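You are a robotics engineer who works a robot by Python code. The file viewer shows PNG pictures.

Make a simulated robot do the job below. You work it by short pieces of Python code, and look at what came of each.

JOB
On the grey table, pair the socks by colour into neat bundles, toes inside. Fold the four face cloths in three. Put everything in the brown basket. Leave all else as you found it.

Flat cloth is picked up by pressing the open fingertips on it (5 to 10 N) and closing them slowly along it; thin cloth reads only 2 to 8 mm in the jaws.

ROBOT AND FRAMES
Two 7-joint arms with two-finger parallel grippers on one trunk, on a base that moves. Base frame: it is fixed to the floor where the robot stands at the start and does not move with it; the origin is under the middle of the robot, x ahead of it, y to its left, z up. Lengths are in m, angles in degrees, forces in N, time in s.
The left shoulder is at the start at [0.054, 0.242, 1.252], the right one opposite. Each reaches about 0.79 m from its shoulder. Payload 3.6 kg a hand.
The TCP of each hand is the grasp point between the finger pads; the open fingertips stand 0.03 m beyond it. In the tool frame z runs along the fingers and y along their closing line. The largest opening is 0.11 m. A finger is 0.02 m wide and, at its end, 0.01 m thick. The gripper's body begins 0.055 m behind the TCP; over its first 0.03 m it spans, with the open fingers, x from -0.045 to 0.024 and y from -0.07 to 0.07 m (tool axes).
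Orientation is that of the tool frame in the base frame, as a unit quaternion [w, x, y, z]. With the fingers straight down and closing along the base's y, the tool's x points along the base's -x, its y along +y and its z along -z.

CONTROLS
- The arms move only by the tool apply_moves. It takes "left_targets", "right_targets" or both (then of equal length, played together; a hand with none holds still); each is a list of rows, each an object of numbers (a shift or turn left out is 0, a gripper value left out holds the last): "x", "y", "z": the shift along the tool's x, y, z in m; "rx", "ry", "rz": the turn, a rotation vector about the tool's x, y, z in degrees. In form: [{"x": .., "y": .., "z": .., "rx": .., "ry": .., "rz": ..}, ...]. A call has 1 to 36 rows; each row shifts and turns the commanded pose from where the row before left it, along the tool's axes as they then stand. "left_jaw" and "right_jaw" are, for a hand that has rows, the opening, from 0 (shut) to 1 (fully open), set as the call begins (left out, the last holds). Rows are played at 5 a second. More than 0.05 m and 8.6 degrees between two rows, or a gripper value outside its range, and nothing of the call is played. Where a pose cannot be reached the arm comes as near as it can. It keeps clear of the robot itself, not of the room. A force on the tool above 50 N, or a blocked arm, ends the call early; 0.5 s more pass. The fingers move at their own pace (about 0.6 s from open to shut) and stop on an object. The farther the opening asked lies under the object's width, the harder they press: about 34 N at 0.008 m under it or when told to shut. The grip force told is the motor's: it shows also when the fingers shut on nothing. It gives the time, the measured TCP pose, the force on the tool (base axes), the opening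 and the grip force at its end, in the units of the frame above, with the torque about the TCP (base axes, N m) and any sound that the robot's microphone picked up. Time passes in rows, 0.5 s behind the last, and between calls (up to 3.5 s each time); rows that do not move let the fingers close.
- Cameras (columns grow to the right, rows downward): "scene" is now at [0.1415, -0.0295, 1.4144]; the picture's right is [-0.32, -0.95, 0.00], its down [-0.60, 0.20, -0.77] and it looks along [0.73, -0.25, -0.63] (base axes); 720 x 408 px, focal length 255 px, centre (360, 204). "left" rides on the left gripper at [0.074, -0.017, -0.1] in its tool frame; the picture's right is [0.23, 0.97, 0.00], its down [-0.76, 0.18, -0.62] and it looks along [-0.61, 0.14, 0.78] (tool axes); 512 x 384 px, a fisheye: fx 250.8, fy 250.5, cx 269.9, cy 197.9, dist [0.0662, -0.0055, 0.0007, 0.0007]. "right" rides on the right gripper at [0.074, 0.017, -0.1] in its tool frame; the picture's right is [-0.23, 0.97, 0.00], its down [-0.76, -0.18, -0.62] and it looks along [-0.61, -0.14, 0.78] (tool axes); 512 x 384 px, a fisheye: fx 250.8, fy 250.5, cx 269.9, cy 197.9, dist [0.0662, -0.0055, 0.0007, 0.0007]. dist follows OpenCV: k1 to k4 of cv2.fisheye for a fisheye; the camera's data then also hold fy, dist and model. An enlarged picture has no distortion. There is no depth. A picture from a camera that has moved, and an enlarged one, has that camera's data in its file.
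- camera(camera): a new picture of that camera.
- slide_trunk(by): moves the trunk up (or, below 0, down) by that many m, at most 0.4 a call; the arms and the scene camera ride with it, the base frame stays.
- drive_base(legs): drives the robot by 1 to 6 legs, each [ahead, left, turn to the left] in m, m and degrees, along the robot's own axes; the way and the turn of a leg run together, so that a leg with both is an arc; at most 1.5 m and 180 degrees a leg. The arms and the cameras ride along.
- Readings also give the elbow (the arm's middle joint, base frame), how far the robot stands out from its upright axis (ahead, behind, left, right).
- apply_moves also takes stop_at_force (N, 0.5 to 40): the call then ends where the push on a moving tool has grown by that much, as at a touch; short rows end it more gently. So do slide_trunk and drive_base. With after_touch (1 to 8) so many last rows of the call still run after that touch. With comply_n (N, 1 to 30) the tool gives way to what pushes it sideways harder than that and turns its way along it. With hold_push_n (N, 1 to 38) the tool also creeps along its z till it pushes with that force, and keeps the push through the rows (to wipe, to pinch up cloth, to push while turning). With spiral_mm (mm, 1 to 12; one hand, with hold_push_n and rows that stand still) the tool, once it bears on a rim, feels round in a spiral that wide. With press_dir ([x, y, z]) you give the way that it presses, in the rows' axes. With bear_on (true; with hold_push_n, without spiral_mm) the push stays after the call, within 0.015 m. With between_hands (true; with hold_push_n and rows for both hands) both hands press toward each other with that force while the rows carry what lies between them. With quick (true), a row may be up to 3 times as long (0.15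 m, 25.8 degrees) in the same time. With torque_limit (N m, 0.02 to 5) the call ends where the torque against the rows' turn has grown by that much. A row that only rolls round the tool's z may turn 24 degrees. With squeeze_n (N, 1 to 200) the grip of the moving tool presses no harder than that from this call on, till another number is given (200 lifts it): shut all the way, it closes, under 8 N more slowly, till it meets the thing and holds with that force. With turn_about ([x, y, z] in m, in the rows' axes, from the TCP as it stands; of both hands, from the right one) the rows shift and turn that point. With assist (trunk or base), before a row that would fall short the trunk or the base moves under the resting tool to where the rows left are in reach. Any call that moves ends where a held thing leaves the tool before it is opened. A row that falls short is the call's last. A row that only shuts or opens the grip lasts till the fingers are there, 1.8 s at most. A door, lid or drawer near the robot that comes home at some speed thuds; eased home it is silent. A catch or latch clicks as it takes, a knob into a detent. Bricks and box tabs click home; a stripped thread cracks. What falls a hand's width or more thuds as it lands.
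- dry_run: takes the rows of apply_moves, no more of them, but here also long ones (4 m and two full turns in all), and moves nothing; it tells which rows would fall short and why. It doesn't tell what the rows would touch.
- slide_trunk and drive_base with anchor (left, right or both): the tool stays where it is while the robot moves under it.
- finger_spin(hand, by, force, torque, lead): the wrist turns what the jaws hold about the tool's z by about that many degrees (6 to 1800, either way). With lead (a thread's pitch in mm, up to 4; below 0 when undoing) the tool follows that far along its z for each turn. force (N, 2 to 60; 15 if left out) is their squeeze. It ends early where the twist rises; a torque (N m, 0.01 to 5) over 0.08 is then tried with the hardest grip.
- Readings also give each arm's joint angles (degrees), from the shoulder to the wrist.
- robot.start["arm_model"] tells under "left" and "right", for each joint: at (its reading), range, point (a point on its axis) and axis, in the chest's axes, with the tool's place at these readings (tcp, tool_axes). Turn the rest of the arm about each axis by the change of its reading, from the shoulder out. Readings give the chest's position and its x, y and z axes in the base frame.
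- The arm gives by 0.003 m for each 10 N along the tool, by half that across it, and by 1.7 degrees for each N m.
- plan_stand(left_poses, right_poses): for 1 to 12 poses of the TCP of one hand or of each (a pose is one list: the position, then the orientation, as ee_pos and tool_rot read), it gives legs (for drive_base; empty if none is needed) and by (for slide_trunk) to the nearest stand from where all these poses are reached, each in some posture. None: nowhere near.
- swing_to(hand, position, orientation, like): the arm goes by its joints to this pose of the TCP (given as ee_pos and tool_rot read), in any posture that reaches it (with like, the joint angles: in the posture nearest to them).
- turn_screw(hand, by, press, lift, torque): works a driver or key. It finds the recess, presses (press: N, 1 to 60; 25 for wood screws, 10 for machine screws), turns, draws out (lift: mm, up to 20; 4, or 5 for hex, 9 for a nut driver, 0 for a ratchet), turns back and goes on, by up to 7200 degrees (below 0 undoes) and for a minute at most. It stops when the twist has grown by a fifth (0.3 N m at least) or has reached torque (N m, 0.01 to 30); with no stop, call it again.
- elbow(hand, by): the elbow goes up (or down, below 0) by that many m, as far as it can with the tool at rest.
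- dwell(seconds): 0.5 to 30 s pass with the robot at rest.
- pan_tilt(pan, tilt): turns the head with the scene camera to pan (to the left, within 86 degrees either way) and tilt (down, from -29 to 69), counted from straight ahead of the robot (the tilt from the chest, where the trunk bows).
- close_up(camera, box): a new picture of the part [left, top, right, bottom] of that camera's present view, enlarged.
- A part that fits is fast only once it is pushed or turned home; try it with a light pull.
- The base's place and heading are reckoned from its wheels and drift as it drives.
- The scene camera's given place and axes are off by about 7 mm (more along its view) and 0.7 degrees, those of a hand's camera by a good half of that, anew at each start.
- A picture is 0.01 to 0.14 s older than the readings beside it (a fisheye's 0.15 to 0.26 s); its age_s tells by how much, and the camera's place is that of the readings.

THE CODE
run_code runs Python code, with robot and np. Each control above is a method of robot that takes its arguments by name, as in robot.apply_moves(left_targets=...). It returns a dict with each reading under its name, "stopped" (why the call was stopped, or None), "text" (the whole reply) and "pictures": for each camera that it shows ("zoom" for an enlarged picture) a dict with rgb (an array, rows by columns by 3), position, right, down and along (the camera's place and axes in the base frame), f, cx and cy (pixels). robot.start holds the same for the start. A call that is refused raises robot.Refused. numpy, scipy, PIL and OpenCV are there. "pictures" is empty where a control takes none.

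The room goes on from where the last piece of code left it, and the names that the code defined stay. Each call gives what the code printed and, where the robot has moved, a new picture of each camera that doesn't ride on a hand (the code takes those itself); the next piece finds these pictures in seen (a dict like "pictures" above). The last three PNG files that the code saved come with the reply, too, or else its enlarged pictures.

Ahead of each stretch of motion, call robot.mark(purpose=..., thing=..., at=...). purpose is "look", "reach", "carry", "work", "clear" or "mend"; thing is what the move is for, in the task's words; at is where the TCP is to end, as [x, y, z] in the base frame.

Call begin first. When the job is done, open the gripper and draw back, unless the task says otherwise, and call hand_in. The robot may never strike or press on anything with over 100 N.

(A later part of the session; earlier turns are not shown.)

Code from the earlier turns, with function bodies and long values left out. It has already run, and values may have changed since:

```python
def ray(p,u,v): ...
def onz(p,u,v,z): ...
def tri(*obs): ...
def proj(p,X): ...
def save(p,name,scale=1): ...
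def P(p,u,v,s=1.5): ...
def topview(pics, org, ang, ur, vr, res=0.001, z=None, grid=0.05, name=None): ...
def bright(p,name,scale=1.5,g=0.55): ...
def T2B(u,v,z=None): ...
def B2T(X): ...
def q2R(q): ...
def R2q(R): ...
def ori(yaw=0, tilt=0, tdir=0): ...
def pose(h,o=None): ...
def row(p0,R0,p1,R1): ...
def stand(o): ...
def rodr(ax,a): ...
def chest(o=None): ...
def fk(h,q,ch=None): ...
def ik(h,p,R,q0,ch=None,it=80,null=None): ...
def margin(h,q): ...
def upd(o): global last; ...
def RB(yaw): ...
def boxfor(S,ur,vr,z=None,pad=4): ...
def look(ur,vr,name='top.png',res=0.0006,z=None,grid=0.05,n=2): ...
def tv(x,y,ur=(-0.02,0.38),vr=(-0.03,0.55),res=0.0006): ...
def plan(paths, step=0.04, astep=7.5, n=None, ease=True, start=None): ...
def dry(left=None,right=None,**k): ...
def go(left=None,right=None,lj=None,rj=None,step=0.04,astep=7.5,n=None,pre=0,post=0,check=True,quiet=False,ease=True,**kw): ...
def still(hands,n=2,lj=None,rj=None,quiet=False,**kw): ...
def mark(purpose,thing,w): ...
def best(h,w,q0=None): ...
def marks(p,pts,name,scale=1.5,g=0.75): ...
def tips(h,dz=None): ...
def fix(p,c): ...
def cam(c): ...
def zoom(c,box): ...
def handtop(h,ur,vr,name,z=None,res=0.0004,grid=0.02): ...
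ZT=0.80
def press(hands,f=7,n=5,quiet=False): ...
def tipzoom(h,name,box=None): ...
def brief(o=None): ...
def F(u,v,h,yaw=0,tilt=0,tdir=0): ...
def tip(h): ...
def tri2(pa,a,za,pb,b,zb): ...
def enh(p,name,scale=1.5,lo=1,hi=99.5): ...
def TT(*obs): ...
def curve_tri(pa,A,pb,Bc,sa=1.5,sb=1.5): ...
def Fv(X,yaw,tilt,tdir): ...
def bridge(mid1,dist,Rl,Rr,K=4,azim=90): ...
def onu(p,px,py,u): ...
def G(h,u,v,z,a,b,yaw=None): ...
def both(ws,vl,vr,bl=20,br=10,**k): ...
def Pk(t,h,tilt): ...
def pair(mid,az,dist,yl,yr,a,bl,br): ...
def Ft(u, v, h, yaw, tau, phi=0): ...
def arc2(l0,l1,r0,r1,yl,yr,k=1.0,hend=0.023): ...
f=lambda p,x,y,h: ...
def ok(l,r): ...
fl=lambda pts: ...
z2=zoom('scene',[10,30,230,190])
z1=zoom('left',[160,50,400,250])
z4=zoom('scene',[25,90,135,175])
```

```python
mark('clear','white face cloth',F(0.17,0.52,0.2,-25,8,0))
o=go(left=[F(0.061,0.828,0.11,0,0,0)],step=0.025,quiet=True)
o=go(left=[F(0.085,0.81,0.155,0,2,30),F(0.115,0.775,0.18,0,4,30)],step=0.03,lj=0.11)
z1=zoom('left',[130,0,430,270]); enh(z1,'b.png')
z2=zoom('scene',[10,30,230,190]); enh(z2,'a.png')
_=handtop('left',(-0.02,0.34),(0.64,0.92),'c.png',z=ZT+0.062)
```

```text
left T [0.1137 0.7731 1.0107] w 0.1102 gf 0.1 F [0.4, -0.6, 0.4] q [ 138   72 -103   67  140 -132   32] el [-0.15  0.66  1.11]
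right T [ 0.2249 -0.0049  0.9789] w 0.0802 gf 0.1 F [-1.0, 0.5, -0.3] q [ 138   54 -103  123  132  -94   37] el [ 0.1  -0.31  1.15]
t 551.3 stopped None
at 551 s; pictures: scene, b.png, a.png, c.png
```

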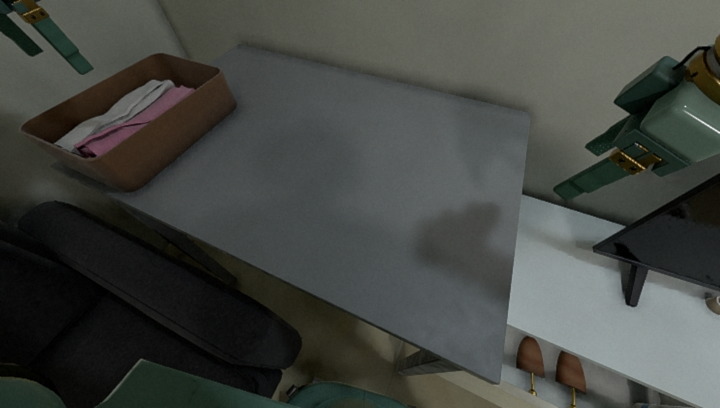

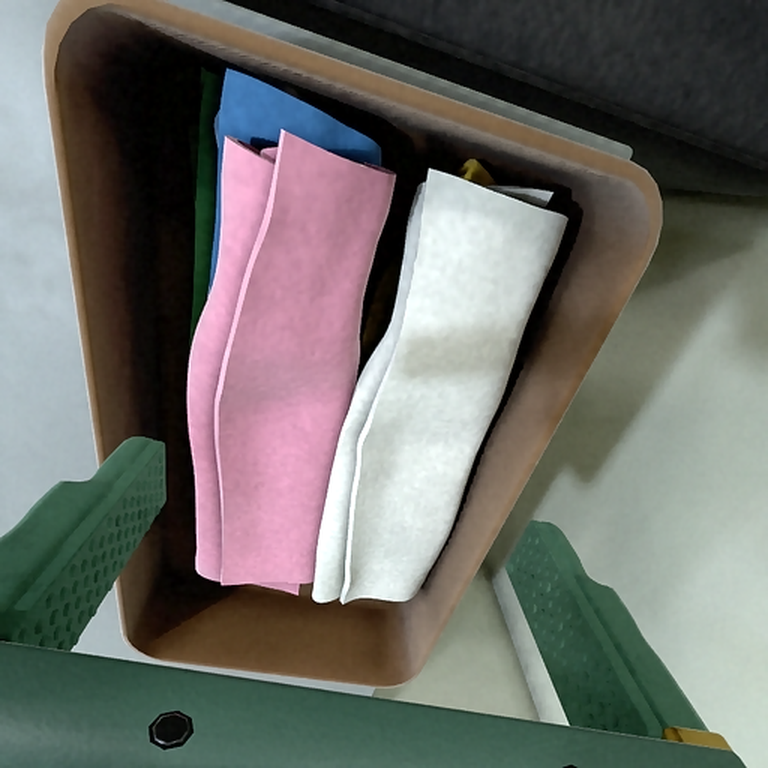

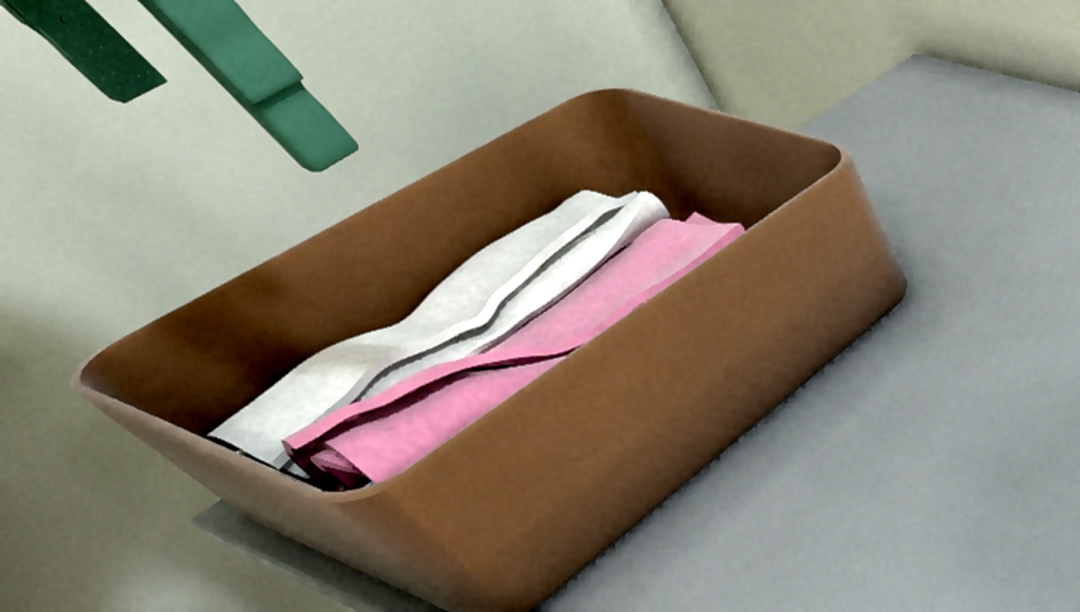

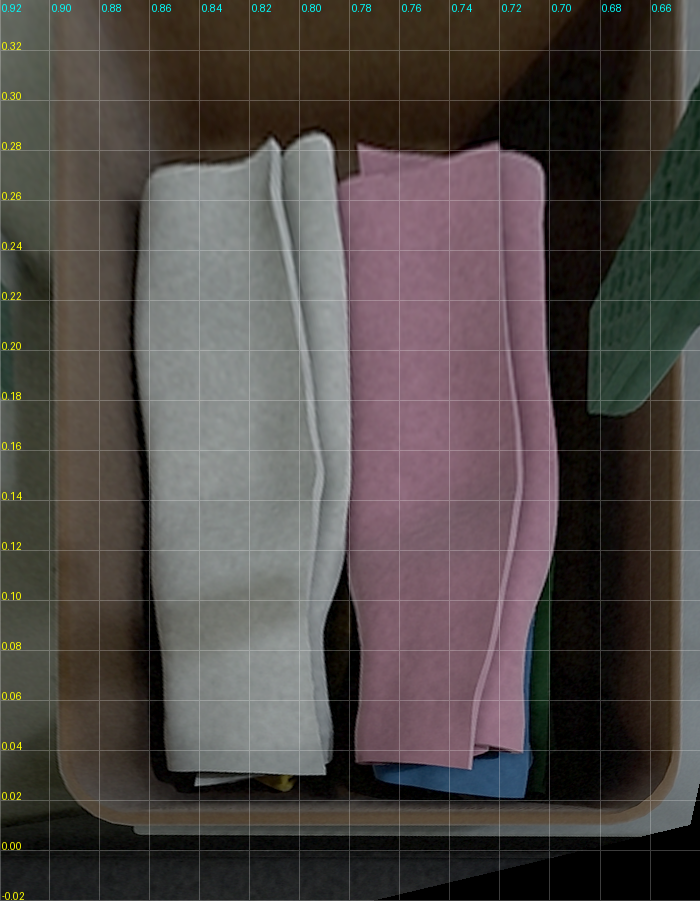

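```python
o=go(left=[F(0.14,0.66,0.20,-10,6,15),F(0.16,0.52,0.21,-25,10,0)],step=0.04,post=2)
S=cam('scene'); enh(S,'a.png',scale=2)
z2=zoom('scene',[10,30,250,200]); enh(z2,'b.png')
```

```text
left T [0.1547 0.5201 1.0396] w 0.1102 gf 0.1 F [0.3, -0.5, 0.8] q [ 142   64 -100  106  146 -120   48] el [-0.12  0.65  1.14]
right T [ 0.2247 -0.0049  0.979 ] w 0.0802 gf 0.1 F [-0.9, 1.0, -0.1] q [ 138   54 -103  123  132  -94   37] el [ 0.1  -0.31  1.15]
t 553.3 stopped None
at 553 s; pictures: scene, a.png, b.png
```

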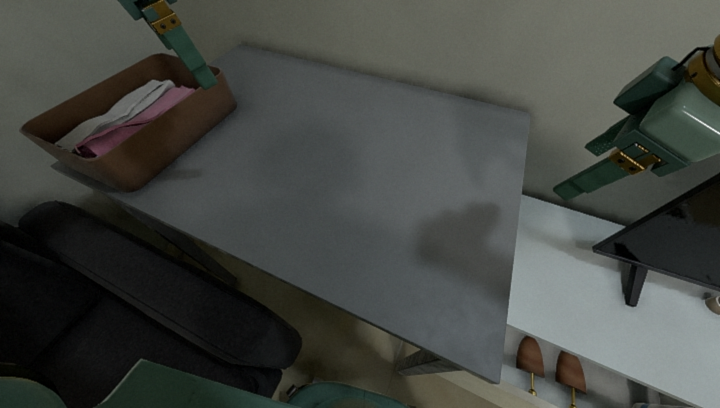

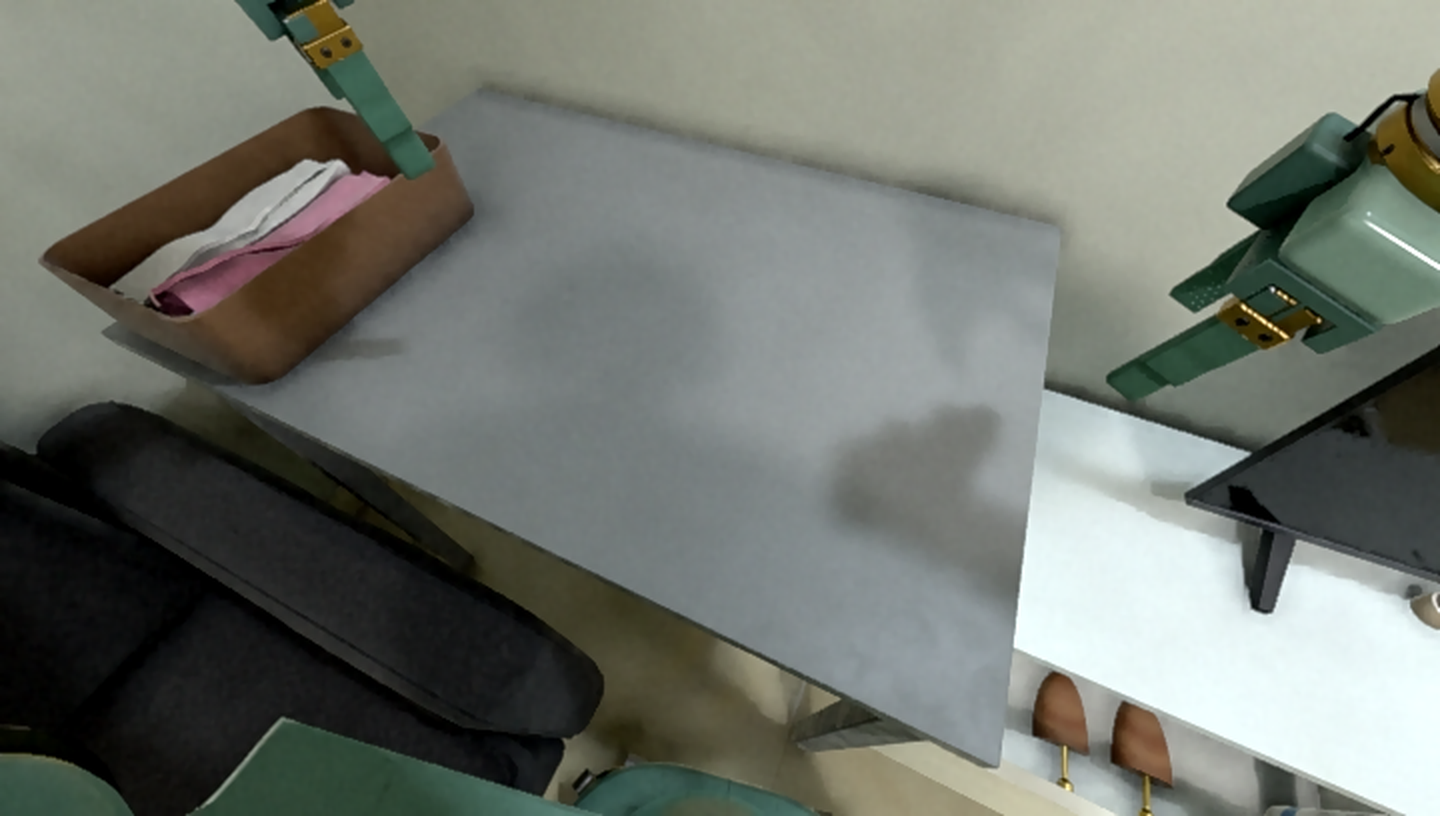

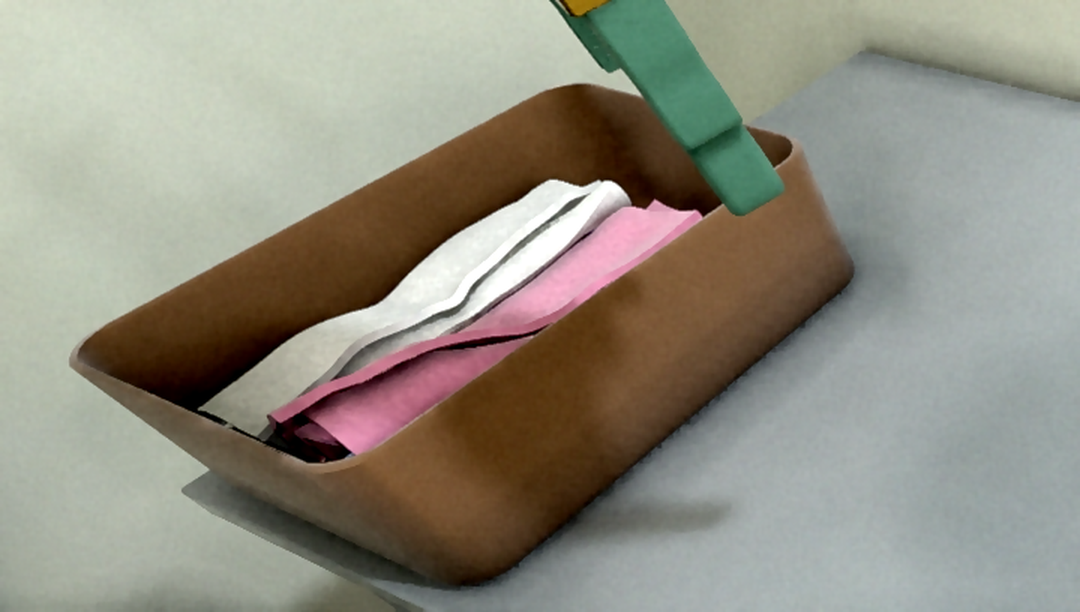

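Request:
hand_in()

```text
Handed in.
```

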